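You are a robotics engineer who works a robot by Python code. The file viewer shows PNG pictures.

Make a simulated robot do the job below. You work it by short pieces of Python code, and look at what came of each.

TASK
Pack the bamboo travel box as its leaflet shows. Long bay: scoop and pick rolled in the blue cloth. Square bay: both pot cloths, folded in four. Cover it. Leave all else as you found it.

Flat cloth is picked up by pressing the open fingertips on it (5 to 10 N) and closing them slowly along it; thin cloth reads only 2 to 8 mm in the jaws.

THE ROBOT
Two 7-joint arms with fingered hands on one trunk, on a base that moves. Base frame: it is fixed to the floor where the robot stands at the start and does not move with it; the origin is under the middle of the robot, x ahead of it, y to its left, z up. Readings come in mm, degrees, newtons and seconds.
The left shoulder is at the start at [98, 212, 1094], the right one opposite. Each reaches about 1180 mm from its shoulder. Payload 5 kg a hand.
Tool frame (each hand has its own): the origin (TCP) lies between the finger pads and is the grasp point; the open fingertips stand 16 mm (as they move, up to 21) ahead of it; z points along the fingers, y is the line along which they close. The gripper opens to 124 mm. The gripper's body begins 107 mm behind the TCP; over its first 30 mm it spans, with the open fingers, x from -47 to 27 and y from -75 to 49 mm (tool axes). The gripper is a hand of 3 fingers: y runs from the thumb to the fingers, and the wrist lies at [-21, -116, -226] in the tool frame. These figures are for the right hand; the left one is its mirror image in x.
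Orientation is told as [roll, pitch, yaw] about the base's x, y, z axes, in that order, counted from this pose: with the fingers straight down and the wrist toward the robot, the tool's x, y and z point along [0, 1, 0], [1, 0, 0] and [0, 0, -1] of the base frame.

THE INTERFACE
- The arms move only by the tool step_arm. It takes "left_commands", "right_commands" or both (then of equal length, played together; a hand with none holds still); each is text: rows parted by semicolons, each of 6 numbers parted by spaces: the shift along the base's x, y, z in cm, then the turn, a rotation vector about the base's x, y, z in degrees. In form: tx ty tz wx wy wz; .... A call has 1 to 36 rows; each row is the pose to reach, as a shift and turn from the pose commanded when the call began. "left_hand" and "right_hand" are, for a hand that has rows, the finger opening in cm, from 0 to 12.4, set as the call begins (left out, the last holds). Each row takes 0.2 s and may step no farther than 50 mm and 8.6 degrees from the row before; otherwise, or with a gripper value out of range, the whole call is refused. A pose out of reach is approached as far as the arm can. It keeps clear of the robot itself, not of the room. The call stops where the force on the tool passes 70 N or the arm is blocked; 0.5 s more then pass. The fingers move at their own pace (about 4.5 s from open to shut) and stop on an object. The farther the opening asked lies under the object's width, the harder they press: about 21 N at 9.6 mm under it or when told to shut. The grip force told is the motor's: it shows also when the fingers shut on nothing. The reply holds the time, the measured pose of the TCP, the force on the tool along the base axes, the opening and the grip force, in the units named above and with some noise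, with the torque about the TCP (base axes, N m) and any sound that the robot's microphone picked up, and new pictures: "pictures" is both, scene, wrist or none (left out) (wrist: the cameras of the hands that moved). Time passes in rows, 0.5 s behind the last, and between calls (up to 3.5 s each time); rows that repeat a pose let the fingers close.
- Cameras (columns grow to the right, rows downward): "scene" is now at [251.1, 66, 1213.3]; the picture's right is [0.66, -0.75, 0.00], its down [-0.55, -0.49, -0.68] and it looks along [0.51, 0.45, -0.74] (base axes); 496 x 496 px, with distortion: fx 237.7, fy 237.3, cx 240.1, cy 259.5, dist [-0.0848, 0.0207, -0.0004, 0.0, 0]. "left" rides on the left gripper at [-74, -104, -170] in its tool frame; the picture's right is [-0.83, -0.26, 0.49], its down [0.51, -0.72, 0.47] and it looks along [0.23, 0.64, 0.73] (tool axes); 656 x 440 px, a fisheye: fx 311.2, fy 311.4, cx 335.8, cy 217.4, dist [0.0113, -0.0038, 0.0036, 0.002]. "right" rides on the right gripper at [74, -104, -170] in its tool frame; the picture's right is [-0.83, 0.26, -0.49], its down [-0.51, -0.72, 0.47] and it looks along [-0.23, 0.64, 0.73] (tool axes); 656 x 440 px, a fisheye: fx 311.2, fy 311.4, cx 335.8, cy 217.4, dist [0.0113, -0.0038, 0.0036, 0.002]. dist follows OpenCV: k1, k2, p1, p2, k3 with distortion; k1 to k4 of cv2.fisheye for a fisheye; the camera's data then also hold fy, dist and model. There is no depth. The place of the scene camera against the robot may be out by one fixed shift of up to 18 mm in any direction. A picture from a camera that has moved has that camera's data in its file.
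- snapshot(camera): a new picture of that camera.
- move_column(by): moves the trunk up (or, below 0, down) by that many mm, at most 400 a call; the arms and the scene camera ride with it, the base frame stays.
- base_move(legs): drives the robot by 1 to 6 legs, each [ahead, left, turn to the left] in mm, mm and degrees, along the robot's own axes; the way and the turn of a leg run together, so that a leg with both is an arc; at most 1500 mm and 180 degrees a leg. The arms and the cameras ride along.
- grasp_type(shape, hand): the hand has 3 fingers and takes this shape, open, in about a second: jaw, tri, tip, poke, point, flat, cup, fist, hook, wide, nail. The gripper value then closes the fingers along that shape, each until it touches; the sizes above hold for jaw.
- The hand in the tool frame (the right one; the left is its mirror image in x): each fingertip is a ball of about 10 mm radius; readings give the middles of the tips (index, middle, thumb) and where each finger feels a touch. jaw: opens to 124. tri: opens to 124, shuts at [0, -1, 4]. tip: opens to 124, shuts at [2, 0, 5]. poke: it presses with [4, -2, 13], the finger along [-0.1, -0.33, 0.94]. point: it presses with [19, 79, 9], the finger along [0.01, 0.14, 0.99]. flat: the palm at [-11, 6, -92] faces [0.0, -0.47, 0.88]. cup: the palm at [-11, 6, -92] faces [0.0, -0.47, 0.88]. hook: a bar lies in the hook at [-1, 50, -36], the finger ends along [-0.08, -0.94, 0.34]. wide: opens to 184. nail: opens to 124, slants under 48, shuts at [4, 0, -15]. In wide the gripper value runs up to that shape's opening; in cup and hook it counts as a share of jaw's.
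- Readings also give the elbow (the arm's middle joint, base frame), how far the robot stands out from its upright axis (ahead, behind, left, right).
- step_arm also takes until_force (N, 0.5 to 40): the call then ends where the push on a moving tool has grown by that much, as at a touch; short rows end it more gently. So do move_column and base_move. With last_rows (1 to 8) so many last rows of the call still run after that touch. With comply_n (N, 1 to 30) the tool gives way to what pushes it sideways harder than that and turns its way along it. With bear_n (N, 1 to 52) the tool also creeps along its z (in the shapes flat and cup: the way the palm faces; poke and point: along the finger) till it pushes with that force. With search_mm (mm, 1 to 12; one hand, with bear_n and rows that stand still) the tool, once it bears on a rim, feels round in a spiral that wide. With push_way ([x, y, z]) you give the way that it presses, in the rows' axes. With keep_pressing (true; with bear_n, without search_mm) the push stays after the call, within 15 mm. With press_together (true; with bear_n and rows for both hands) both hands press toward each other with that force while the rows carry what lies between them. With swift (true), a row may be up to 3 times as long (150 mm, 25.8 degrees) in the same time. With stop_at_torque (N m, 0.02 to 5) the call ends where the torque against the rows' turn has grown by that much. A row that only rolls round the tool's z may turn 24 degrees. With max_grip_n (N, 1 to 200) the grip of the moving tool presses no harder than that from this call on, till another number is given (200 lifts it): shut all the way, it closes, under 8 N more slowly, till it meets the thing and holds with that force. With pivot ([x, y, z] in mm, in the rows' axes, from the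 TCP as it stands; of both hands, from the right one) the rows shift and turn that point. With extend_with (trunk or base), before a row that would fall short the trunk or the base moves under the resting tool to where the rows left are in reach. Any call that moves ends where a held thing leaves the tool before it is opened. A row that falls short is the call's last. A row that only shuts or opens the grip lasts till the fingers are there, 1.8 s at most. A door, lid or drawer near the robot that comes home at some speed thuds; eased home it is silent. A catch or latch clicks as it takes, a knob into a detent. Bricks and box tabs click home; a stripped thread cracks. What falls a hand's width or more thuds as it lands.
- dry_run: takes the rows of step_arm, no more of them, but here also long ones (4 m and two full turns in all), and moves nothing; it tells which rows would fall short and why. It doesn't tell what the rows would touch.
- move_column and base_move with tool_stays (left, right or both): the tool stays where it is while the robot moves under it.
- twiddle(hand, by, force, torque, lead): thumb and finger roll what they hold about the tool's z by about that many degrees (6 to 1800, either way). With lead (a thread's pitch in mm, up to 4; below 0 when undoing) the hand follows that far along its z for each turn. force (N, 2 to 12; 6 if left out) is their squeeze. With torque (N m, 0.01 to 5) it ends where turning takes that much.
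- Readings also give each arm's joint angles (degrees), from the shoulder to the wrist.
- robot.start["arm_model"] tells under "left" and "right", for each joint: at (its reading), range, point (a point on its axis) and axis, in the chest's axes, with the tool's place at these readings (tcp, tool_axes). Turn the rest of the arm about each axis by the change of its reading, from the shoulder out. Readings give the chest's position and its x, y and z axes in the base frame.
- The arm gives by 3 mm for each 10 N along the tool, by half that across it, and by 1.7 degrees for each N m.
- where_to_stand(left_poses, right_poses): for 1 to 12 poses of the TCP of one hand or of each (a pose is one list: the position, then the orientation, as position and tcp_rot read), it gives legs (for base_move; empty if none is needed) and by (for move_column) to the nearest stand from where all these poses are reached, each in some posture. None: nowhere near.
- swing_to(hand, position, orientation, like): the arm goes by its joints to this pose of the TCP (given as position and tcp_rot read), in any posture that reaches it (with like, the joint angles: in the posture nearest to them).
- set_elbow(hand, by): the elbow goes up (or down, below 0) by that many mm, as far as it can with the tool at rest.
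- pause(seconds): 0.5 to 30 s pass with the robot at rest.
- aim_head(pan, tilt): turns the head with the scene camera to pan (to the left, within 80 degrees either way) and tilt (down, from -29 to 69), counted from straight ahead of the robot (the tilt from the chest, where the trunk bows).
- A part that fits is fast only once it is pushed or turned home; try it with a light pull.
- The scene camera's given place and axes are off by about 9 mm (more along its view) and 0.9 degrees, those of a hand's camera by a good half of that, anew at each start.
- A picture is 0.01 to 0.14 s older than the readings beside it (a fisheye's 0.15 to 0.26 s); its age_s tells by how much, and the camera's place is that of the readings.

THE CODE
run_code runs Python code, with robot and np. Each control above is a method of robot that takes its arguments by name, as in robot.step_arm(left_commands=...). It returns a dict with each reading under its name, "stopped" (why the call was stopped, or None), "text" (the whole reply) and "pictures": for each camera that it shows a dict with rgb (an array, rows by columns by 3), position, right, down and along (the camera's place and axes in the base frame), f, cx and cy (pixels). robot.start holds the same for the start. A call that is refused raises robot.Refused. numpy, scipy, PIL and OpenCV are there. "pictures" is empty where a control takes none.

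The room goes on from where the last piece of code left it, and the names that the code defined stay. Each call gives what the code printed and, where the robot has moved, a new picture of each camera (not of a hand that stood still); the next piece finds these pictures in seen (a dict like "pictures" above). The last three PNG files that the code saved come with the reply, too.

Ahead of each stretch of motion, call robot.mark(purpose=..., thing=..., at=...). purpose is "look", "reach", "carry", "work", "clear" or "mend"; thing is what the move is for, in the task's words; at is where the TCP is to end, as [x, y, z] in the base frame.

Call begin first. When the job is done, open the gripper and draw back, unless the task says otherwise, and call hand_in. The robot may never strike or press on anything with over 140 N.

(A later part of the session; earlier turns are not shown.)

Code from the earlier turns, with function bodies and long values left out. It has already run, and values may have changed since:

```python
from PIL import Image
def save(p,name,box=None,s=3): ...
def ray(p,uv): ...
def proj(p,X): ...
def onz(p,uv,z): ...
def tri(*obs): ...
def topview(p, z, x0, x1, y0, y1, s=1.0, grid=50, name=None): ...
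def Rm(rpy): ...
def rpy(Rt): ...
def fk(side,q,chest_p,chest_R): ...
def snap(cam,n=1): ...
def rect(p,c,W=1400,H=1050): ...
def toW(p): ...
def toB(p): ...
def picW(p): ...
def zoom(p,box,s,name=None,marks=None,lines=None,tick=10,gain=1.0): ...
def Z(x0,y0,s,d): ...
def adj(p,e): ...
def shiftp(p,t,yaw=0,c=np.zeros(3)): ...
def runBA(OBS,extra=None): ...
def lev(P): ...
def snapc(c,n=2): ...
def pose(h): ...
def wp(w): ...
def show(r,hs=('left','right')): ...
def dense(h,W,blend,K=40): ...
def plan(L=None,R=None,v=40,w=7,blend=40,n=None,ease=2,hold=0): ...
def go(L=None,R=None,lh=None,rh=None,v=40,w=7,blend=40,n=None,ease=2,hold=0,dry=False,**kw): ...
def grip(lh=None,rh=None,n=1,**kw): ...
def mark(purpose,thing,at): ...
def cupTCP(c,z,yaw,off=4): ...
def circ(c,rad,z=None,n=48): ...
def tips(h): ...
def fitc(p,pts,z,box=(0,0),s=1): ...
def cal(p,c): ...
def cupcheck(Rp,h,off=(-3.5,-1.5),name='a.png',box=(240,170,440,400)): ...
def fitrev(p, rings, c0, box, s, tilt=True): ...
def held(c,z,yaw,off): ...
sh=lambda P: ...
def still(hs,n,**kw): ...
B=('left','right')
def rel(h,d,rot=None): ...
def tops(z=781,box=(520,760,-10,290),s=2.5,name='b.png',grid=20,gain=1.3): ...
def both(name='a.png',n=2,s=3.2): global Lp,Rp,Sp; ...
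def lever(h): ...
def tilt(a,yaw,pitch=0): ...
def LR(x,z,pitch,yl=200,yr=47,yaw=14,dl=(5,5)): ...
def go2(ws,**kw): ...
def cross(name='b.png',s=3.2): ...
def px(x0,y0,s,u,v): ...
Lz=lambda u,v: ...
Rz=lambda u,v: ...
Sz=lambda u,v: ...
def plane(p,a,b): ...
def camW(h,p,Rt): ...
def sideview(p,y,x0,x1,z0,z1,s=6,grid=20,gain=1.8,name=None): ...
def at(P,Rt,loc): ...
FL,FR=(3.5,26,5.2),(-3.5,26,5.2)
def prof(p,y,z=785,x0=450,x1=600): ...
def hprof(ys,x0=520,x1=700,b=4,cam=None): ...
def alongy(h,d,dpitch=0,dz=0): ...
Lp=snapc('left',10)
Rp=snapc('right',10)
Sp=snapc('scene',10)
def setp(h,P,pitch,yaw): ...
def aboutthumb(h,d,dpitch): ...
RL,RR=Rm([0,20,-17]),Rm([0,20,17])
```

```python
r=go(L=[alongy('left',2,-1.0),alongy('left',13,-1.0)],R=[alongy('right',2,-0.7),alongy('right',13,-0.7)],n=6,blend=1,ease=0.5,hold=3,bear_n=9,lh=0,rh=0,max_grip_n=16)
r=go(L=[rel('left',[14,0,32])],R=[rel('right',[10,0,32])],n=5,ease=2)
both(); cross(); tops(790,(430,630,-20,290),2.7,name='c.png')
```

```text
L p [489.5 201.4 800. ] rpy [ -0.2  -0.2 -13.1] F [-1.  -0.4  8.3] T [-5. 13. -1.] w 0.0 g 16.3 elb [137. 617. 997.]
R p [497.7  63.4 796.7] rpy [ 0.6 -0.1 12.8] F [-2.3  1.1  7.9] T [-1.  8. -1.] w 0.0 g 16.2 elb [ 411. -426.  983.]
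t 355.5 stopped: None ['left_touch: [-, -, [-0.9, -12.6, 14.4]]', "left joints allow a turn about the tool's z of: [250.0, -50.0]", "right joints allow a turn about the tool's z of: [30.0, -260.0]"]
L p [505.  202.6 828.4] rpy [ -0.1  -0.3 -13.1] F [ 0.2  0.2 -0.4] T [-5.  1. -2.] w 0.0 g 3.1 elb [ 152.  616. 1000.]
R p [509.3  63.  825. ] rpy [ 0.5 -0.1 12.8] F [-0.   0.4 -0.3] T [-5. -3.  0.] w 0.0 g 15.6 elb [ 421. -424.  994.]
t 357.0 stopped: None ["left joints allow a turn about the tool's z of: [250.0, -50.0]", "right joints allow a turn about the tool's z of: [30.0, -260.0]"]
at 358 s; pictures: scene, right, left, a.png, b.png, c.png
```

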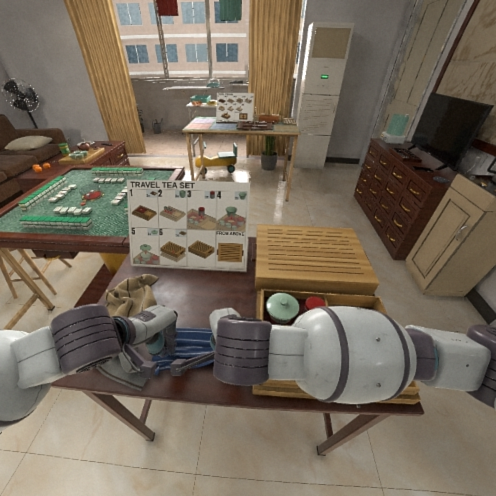

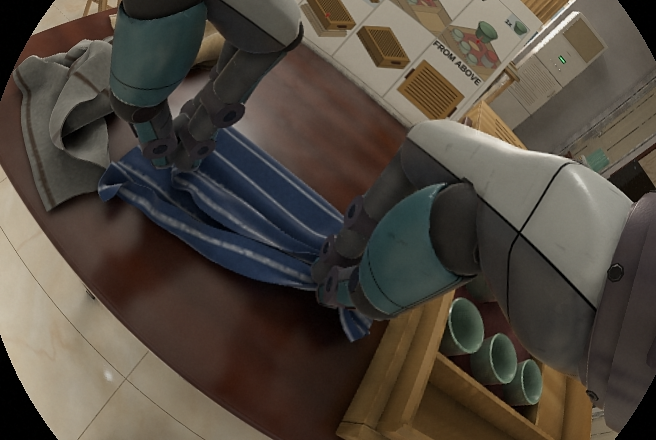

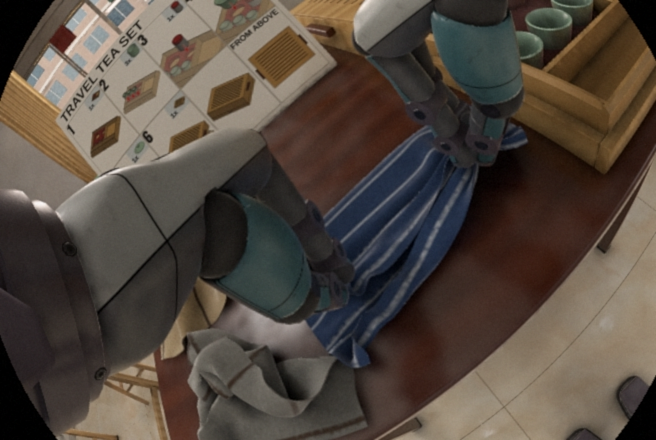

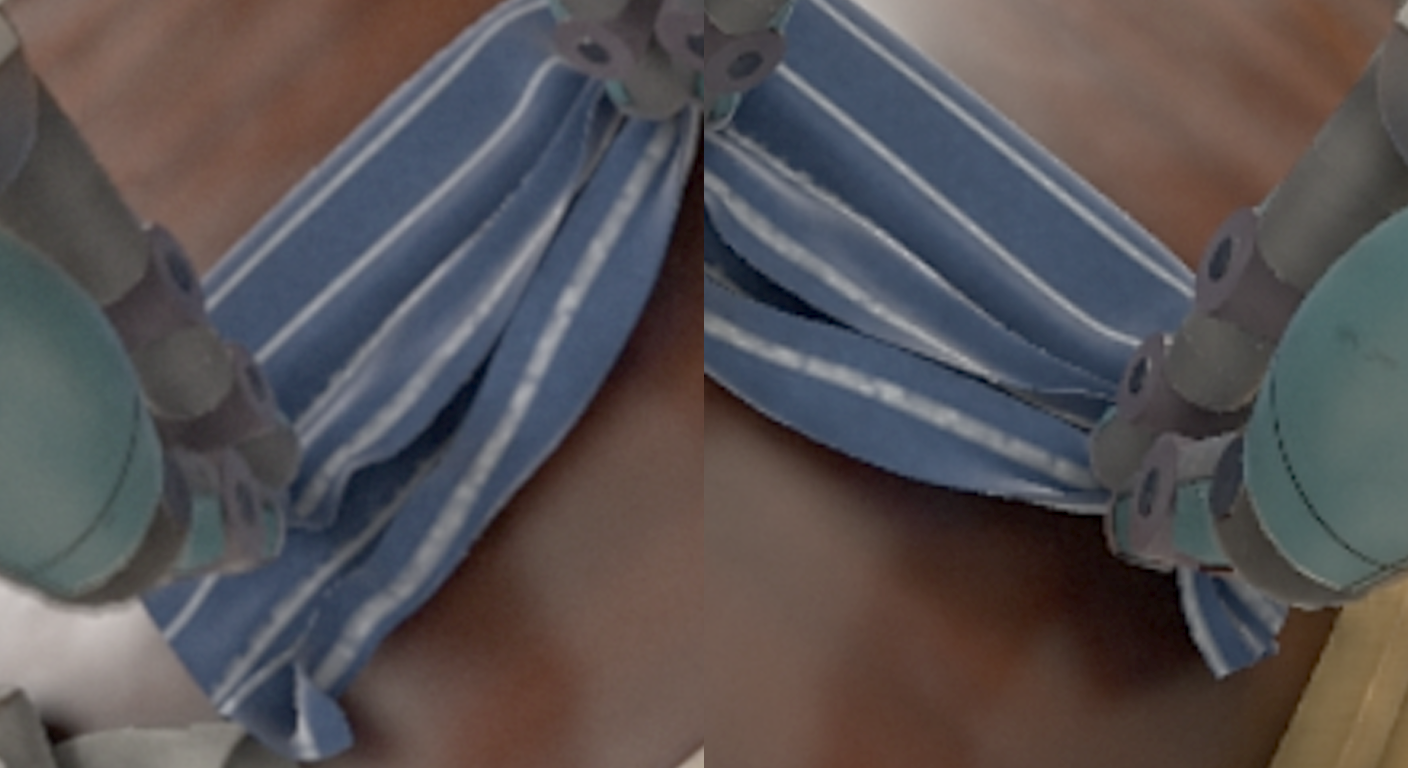

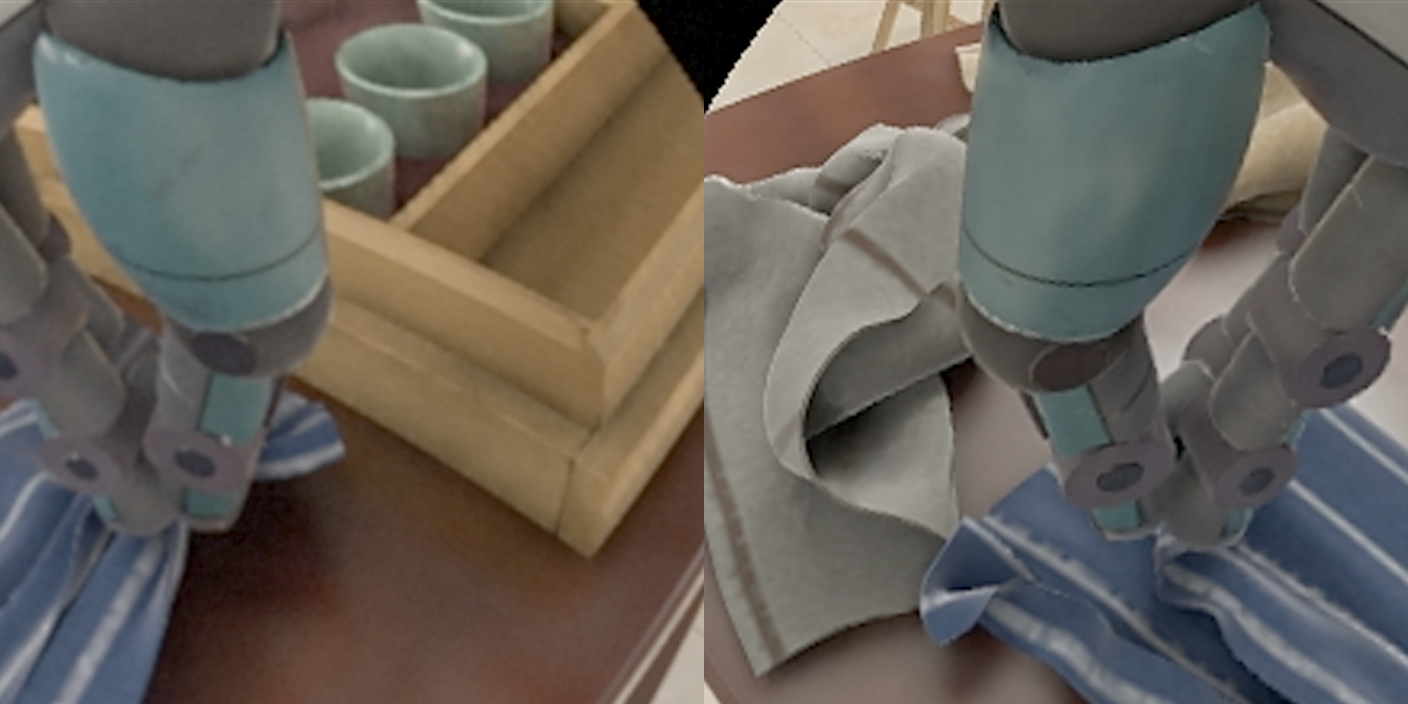

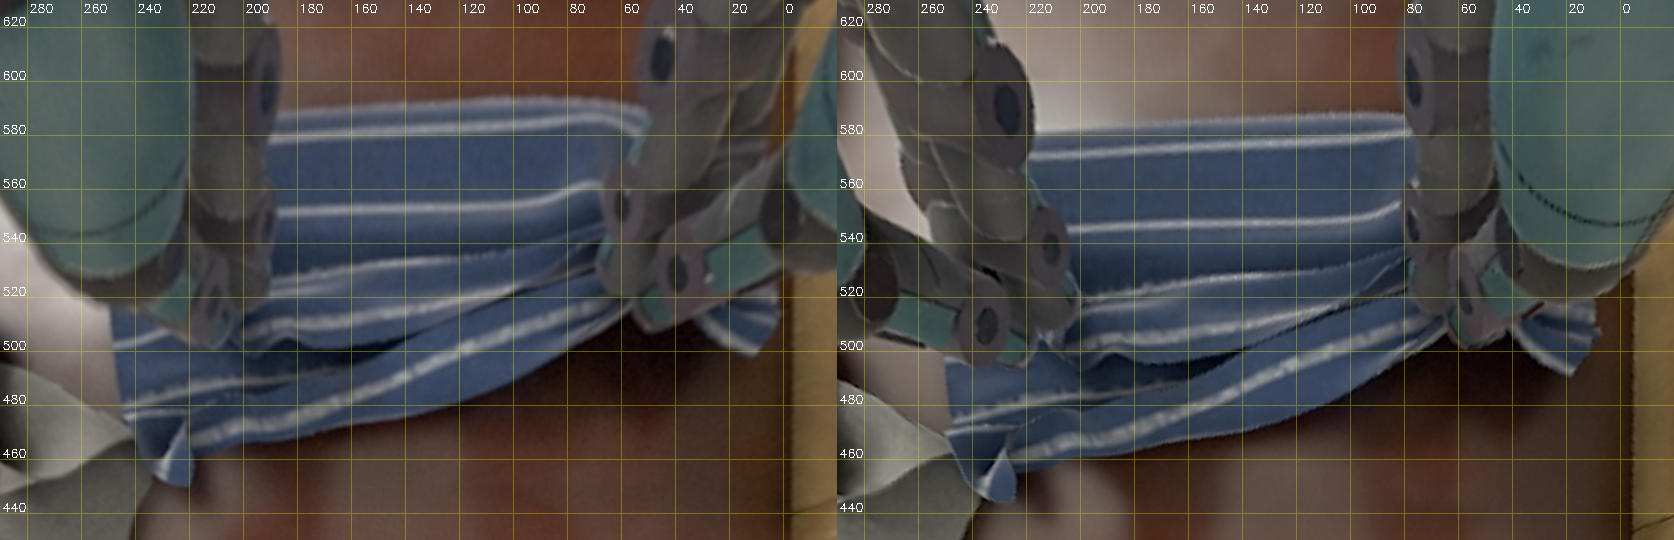

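```python
mark('mend','the blue cloth',[499,227,801])
r=go(L=[[501,222,830,0,-0.6,-7],[499,227,822,0,-0.6,-4],[499,227,802,0,-0.6,-4]],n=10,blend=10,ease=1.5,lh=46)
r=still(['left'],4,bear_n=9)
lever('left'); print(tips('left'))
both(); cross()
```

```text
L p [499.1 226.5 801.7] rpy [ 0.1 -0.7 -4. ] F [ 0.3  0.3 -0.1] T [-6.  1. -1.] w 45.1 g 0.1 elb [128. 617. 995.]
t 361.1 stopped: None ["left joints allow a turn about the tool's z of: [250.0, -40.0]"]
L p [499.7 226.5 800. ] rpy [ 0.  -0.9 -4. ] F [-0.2 -0.3  9.7] T [-9.  9. -2.] w 45.4 g 0.2 elb [126. 617. 995.]
t 362.1 stopped: None ['left_touch: [-, -, [-5.3, -38.9, 16.8]]', "left joints allow a turn about the tool's z of: [250.0, -40.0]"]
left Ftool [-0.3  0.  -9.7] load centre y_t -8.7
[[531.3 215.3 795.6]
 [532.7 240.2 795.3]
 [465.6 229.6 795.5]]
at 362 s; pictures: scene, left, a.png, b.png
```

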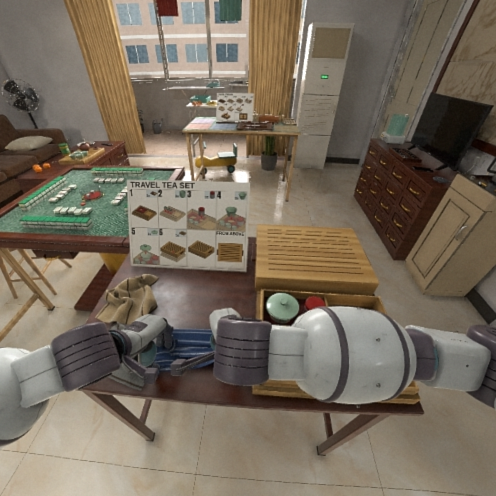

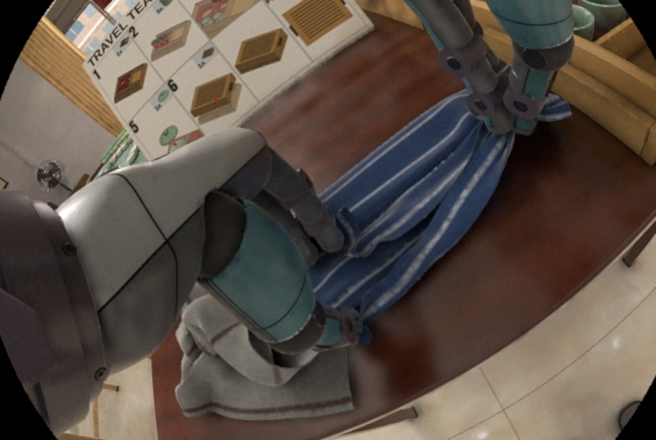

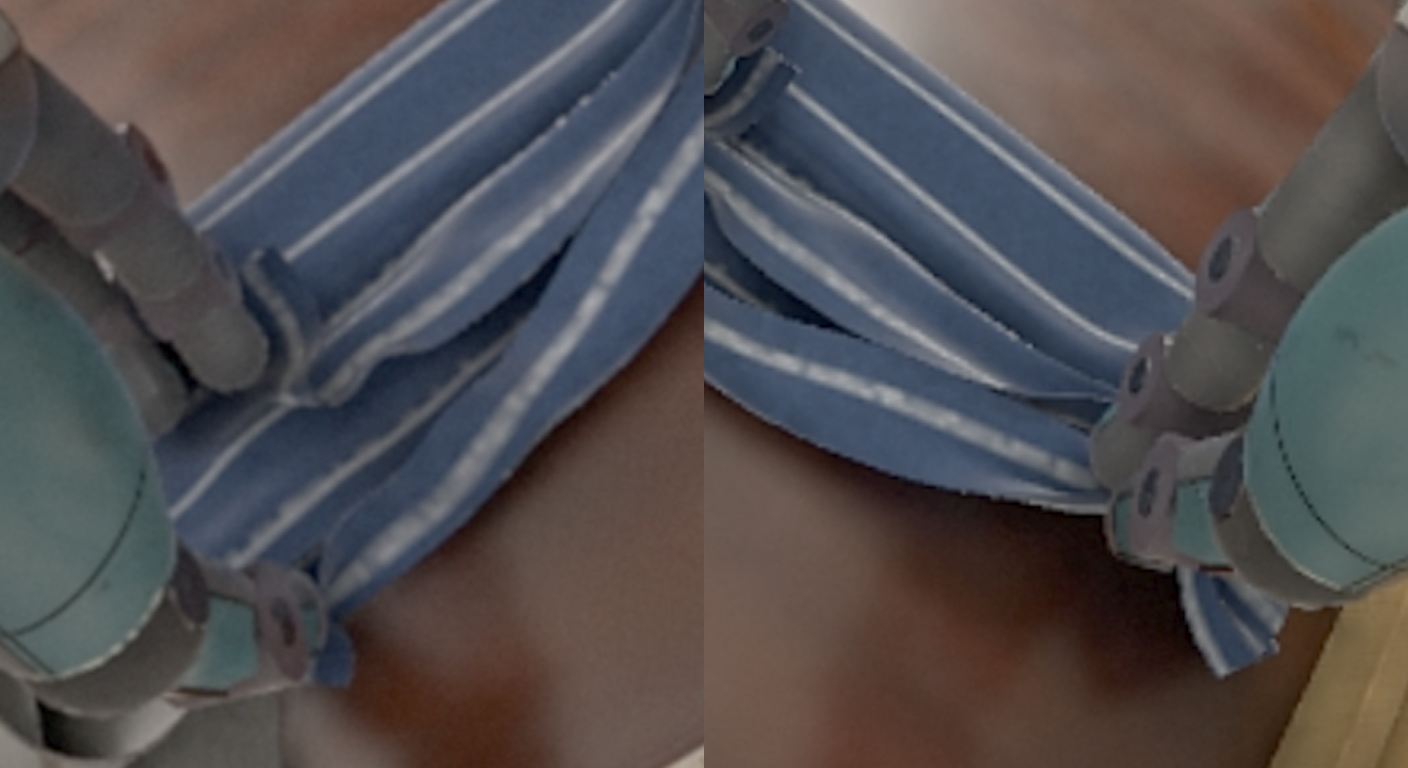

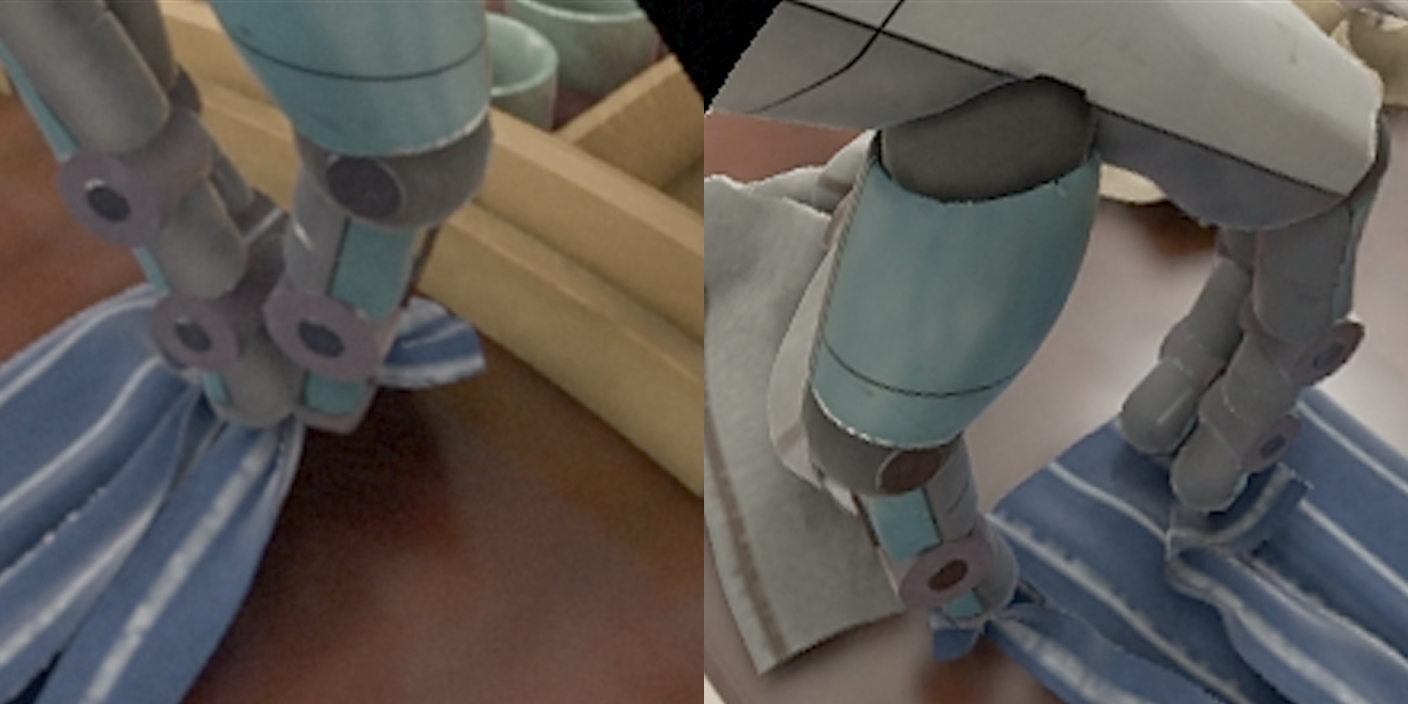

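```python
r=go(L=[alongy('left',2,-0.4),alongy('left',14,-0.4)],n=9,blend=1,ease=0.5,hold=3,bear_n=9,lh=0,max_grip_n=16)
r=go(L=[rel('left',[3,-3,34])],n=5,ease=2)
both(); cross(); tops(795,(450,650,-20,290),2.7,name='c.png')
```

```text
L p [512.2 225.6 800.5] rpy [-0.1 -0.7 -4. ] F [-2.1  1.7  8.2] T [-5. 19. -5.] w 0.0 g 15.4 elb [135. 611. 988.]
t 364.7 stopped: None ['left_touch: [-, -, [-3.1, -18.1, 17.1]]', "left joints allow a turn about the tool's z of: [250.0, -50.0]"]
L p [516.1 222.8 830.8] rpy [ 0.  -1.2 -4. ] F [ 0.2  0.2 -0.3] T [-5.  2. -3.] w 0.0 g 15.4 elb [146. 612. 992.]
t 366.3 stopped: None ["left joints allow a turn about the tool's z of: [250.0, -40.0]"]
at 366 s; pictures: scene, left, a.png, b.png, c.png
```

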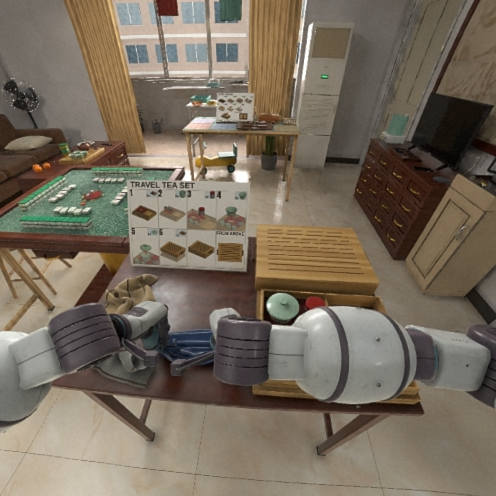

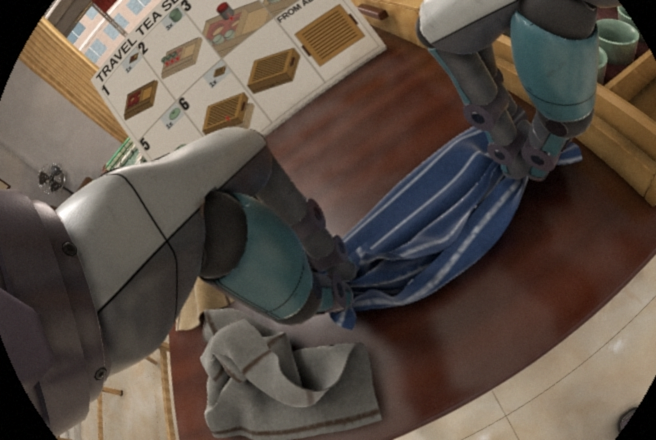

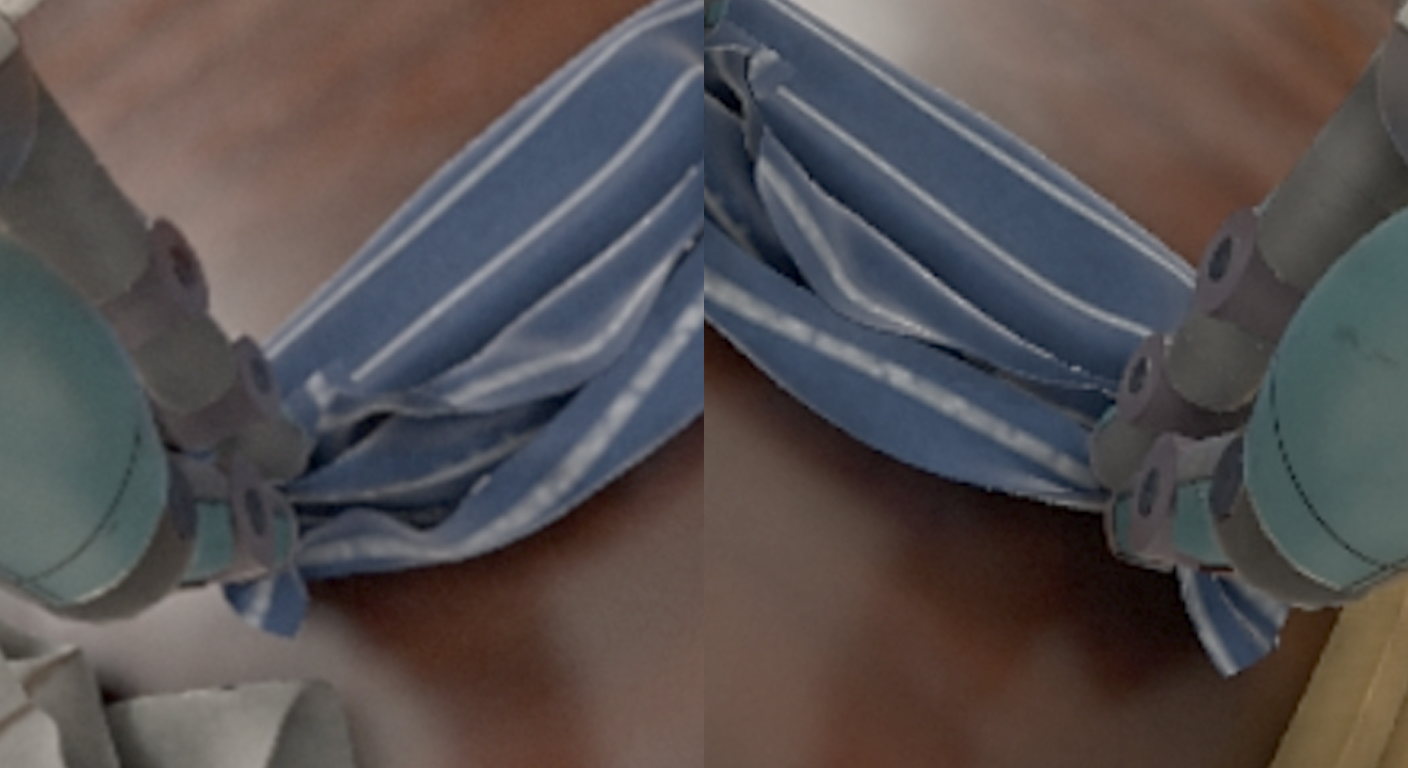

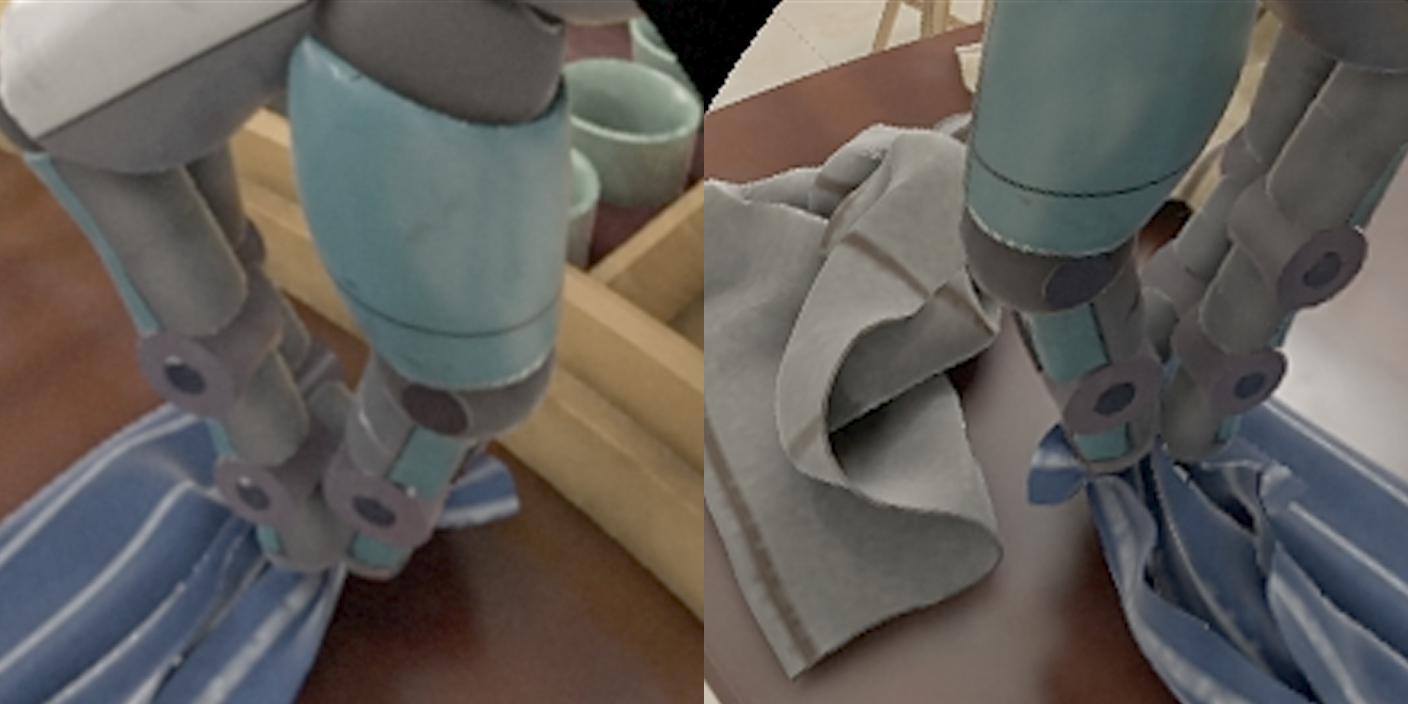

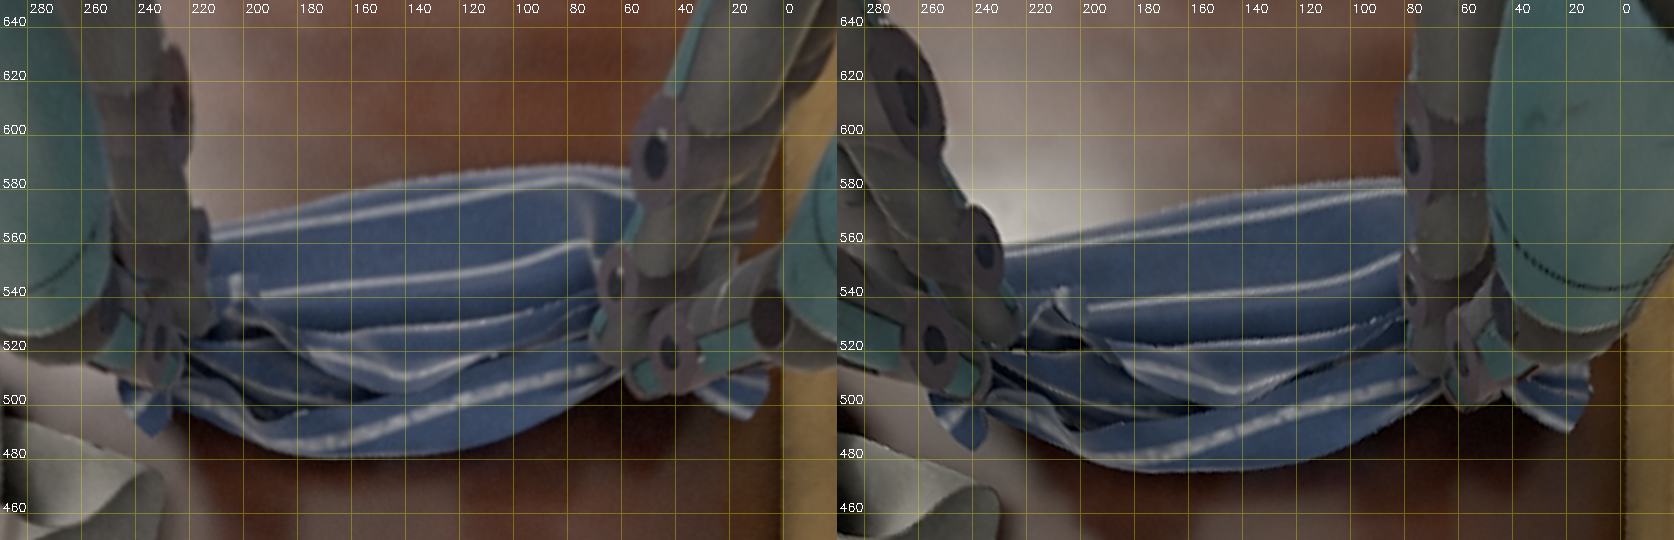

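```python
both()
print(pose('left')[0], rpy(pose('left')[1]), pose('right')[0], rpy(pose('right')[1]))
import inspect
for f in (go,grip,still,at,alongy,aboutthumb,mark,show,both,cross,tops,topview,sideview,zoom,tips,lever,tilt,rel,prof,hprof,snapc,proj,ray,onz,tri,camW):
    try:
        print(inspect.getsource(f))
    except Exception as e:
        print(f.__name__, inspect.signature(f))
```

```text
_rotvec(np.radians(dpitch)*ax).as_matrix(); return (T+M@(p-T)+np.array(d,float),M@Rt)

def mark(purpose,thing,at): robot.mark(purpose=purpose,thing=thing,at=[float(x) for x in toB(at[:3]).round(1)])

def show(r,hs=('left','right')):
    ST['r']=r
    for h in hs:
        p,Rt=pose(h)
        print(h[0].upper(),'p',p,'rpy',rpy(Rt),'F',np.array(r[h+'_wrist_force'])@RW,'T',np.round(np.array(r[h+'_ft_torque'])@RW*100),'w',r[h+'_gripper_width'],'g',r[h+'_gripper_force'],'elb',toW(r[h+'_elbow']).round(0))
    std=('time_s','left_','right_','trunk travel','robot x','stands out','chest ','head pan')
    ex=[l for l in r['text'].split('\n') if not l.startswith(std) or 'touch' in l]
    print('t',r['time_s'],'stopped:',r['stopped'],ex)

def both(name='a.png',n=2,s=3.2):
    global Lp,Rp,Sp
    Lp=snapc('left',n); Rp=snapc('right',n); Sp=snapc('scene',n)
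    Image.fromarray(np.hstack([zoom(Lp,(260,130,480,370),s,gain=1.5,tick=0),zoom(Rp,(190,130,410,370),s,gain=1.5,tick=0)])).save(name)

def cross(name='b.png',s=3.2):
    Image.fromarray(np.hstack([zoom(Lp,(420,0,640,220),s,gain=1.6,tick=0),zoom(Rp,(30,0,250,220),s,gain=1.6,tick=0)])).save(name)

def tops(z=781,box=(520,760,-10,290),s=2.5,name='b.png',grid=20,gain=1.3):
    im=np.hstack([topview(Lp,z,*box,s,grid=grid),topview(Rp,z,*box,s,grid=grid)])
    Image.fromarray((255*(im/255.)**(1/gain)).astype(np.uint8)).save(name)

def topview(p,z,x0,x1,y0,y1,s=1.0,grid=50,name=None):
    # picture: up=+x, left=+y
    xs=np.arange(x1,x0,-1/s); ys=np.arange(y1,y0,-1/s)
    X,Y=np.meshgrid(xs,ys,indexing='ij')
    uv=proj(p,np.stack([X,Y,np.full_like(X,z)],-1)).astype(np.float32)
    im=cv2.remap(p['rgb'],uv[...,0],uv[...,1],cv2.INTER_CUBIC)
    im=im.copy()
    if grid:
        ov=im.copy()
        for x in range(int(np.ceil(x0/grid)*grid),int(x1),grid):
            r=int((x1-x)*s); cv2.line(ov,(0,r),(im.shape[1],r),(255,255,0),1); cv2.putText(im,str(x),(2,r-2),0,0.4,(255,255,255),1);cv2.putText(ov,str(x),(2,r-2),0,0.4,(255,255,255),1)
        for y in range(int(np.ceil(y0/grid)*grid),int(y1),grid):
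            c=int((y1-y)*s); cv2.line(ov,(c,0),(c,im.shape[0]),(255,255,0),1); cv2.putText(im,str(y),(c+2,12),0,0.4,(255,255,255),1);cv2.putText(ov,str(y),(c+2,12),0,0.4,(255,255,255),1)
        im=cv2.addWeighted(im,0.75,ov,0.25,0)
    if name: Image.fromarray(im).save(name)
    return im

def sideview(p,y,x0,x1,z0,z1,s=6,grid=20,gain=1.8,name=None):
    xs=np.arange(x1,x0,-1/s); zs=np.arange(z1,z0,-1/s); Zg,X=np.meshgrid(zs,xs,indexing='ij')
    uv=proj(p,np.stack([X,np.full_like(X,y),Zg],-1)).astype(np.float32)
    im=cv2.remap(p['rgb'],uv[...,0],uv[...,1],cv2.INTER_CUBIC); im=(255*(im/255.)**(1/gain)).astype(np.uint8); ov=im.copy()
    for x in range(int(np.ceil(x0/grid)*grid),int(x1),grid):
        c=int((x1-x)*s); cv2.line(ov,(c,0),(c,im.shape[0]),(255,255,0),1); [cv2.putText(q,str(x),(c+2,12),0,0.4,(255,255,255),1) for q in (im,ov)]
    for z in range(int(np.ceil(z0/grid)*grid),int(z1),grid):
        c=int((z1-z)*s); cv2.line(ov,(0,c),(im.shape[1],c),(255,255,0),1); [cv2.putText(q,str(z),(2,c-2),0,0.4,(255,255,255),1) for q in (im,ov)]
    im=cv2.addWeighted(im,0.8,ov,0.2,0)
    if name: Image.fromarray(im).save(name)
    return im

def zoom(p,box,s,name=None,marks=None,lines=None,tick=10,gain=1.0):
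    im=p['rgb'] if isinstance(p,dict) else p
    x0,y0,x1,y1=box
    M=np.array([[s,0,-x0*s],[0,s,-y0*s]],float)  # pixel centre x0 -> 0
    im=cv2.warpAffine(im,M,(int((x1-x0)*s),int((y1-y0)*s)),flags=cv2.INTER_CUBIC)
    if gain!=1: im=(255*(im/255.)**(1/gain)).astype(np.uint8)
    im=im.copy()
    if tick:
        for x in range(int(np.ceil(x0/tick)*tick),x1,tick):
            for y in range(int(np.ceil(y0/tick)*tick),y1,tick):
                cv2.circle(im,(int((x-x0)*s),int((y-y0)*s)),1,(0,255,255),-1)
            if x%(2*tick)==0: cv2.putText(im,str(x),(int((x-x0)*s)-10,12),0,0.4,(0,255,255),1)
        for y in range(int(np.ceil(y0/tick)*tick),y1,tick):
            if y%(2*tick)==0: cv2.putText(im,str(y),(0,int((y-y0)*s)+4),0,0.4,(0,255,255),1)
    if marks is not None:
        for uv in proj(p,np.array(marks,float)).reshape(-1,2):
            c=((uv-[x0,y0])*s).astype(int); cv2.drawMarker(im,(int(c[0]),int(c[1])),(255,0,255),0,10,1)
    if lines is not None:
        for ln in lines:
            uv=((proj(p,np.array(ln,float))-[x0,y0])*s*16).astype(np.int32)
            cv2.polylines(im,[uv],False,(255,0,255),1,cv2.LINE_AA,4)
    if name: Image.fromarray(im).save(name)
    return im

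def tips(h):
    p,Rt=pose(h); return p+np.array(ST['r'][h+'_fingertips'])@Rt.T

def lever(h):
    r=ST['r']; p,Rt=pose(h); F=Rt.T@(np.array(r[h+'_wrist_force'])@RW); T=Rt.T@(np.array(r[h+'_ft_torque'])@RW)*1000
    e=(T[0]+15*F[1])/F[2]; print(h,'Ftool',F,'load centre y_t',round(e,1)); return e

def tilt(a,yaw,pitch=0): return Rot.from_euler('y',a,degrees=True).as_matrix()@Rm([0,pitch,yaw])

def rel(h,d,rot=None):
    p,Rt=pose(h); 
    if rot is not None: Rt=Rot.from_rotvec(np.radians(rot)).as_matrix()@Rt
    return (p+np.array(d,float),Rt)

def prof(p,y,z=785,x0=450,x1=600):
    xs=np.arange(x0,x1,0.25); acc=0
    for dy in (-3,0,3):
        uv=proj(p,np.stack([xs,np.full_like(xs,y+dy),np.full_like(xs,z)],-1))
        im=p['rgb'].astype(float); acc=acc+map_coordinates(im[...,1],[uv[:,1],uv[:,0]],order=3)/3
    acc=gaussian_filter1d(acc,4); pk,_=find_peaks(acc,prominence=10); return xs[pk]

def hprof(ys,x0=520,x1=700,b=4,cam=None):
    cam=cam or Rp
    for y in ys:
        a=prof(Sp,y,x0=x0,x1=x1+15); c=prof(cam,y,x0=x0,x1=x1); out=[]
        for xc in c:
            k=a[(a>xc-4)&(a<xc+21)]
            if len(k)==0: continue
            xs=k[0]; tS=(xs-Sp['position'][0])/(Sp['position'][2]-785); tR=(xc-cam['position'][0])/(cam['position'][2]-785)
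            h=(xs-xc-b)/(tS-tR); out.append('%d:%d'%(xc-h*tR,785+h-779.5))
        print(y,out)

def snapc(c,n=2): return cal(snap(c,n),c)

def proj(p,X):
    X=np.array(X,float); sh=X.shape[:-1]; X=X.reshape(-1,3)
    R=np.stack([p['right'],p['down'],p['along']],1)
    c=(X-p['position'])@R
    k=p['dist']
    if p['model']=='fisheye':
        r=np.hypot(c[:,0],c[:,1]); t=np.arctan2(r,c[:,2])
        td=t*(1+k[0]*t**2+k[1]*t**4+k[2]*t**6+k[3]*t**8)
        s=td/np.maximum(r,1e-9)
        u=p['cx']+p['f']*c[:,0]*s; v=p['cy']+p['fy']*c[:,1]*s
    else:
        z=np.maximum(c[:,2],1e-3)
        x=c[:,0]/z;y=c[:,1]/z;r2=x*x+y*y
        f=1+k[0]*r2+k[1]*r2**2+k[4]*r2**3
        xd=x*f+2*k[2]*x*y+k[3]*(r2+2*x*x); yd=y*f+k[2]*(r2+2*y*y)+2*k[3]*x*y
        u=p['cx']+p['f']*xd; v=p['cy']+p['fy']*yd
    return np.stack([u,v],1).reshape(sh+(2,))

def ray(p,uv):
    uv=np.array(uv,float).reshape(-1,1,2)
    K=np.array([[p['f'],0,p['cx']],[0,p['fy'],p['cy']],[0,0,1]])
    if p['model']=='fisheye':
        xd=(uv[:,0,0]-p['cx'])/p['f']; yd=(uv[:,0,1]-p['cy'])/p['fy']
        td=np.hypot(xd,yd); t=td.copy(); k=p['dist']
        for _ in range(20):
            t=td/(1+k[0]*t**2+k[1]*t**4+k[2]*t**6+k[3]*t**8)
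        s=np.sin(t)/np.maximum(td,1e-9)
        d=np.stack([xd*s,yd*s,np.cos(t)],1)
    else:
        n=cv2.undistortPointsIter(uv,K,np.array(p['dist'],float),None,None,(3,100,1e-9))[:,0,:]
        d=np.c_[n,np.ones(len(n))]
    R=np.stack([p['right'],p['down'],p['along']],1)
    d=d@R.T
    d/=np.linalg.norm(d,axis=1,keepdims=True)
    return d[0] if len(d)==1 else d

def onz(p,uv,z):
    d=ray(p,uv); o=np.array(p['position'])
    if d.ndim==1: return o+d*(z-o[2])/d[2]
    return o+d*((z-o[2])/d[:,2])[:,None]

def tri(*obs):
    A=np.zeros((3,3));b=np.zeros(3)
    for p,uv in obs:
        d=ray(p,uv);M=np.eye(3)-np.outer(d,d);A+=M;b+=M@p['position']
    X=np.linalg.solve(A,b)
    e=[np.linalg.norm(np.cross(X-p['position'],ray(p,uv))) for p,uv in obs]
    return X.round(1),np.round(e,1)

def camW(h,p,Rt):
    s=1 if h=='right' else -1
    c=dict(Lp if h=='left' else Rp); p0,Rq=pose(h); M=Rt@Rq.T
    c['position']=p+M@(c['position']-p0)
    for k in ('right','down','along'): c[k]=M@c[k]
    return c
at 366 s; pictures: a.png
```

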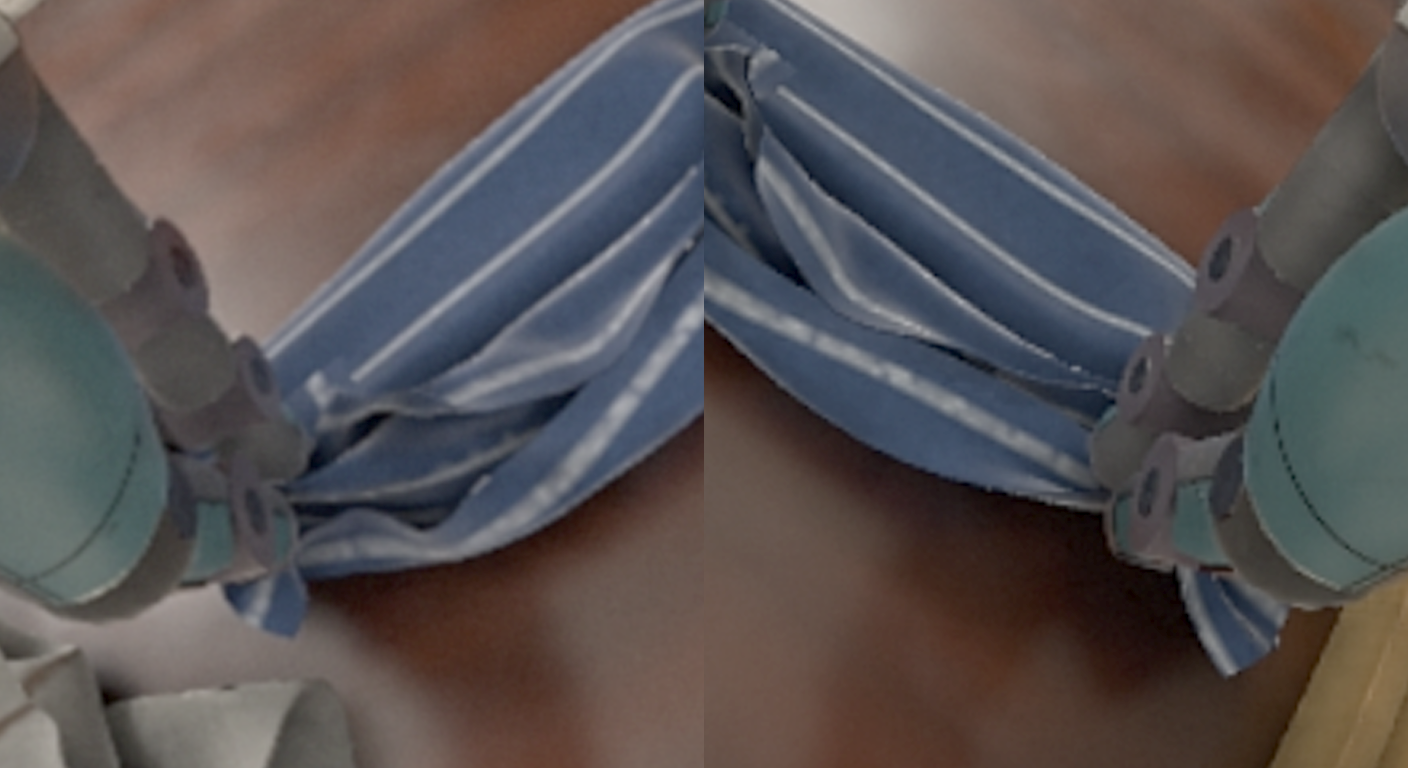

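```python
print(FL,FR)
Image.fromarray(zoom(Sp,(0,0,496,496),2.4,tick=0,gain=1.2)).save('a.png')
Image.fromarray(np.hstack([Lp['rgb'],Rp['rgb']])).save('b.png')
topview(Sp,785,400,800,-40,480,2.2,grid=50,name='c.png');
```

```text
(3.5, 26, 5.2) (-3.5, 26, 5.2)
at 366 s; pictures: a.png, b.png, c.png
```

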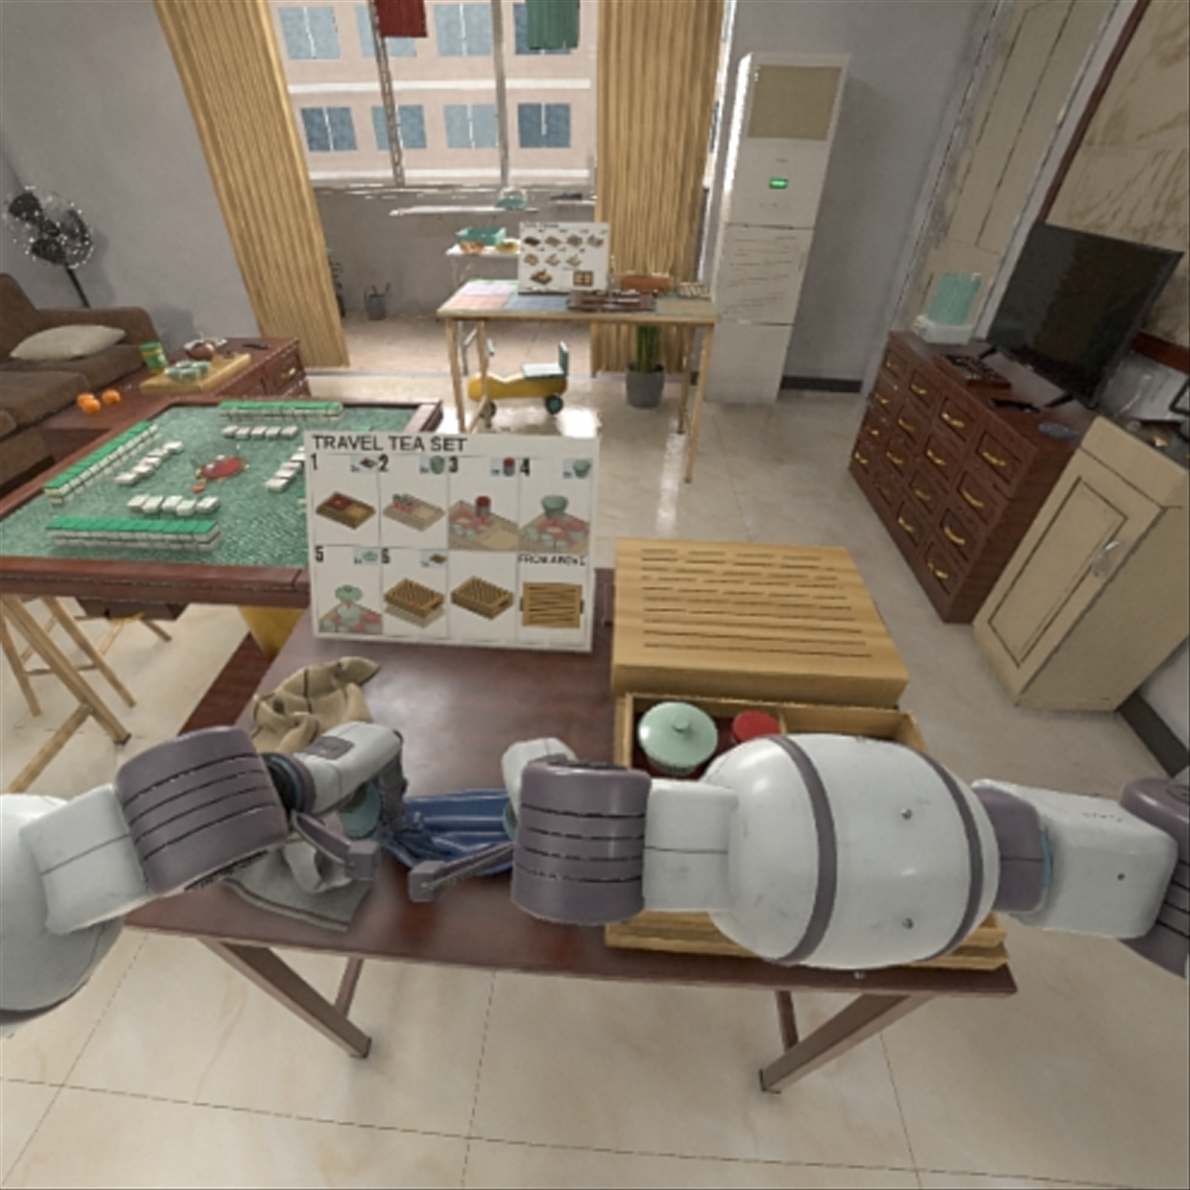

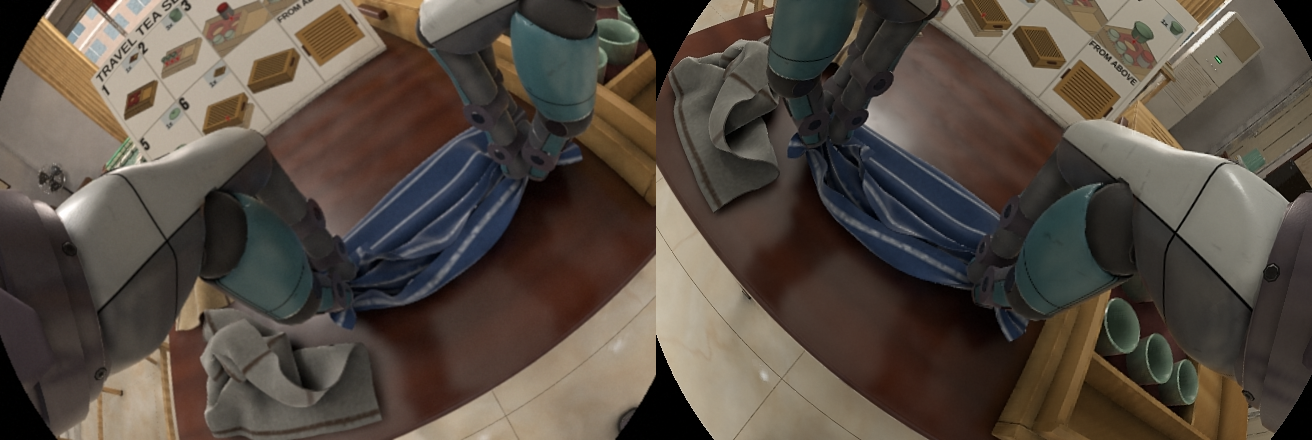

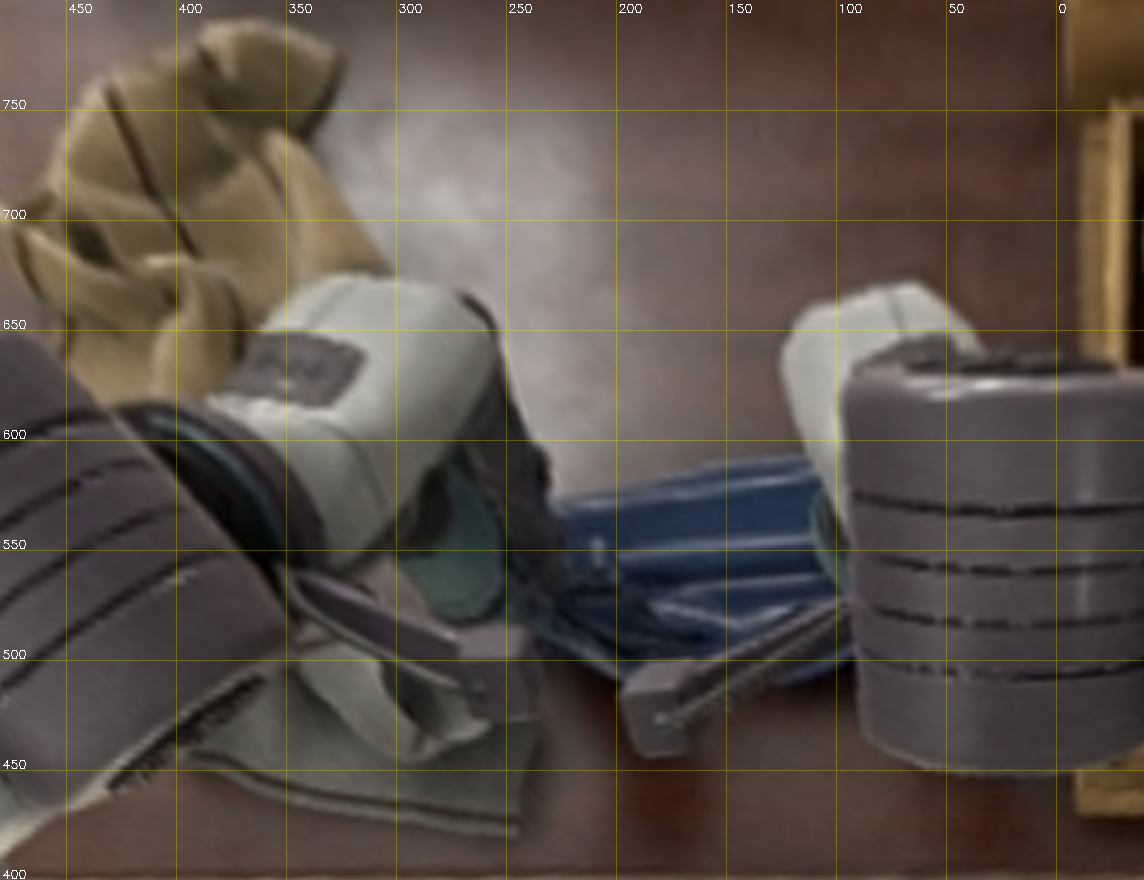

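```python
mark('work','blue cloth (roll scoop and pick)',[560,40,823])
r=go(L=[[541,227,835,0,0,-6],[566,228,830,0,2,-6]],R=[[535,48,830,0,0,8],[560,40,825,0,2,6]],v=8,blend=15,hold=2)
both(); cross()
topview(Sp,790,450,700,-40,300,3.2,grid=50,name='c.png');
```

```text
L p [566.  227.6 830.1] rpy [ 0.3  2.3 -5.8] F [ 0.3 -0.9 -0.2] T [-4.  4.  0.] w 0.0 g 16.4 elb [185. 595. 980.]
R p [560.4  40.6 825.3] rpy [-0.1  1.6  6.4] F [-0.   1.2  0. ] T [-3. -0.  1.] w 0.0 g 16.0 elb [ 423. -432. 1004.]
t 369.1 stopped: None ["left joints allow a turn about the tool's z of: [230.0, -50.0]", "right joints allow a turn about the tool's z of: [80.0, -250.0]"]
at 369 s; pictures: scene, right, left, a.png, b.png, c.png
```

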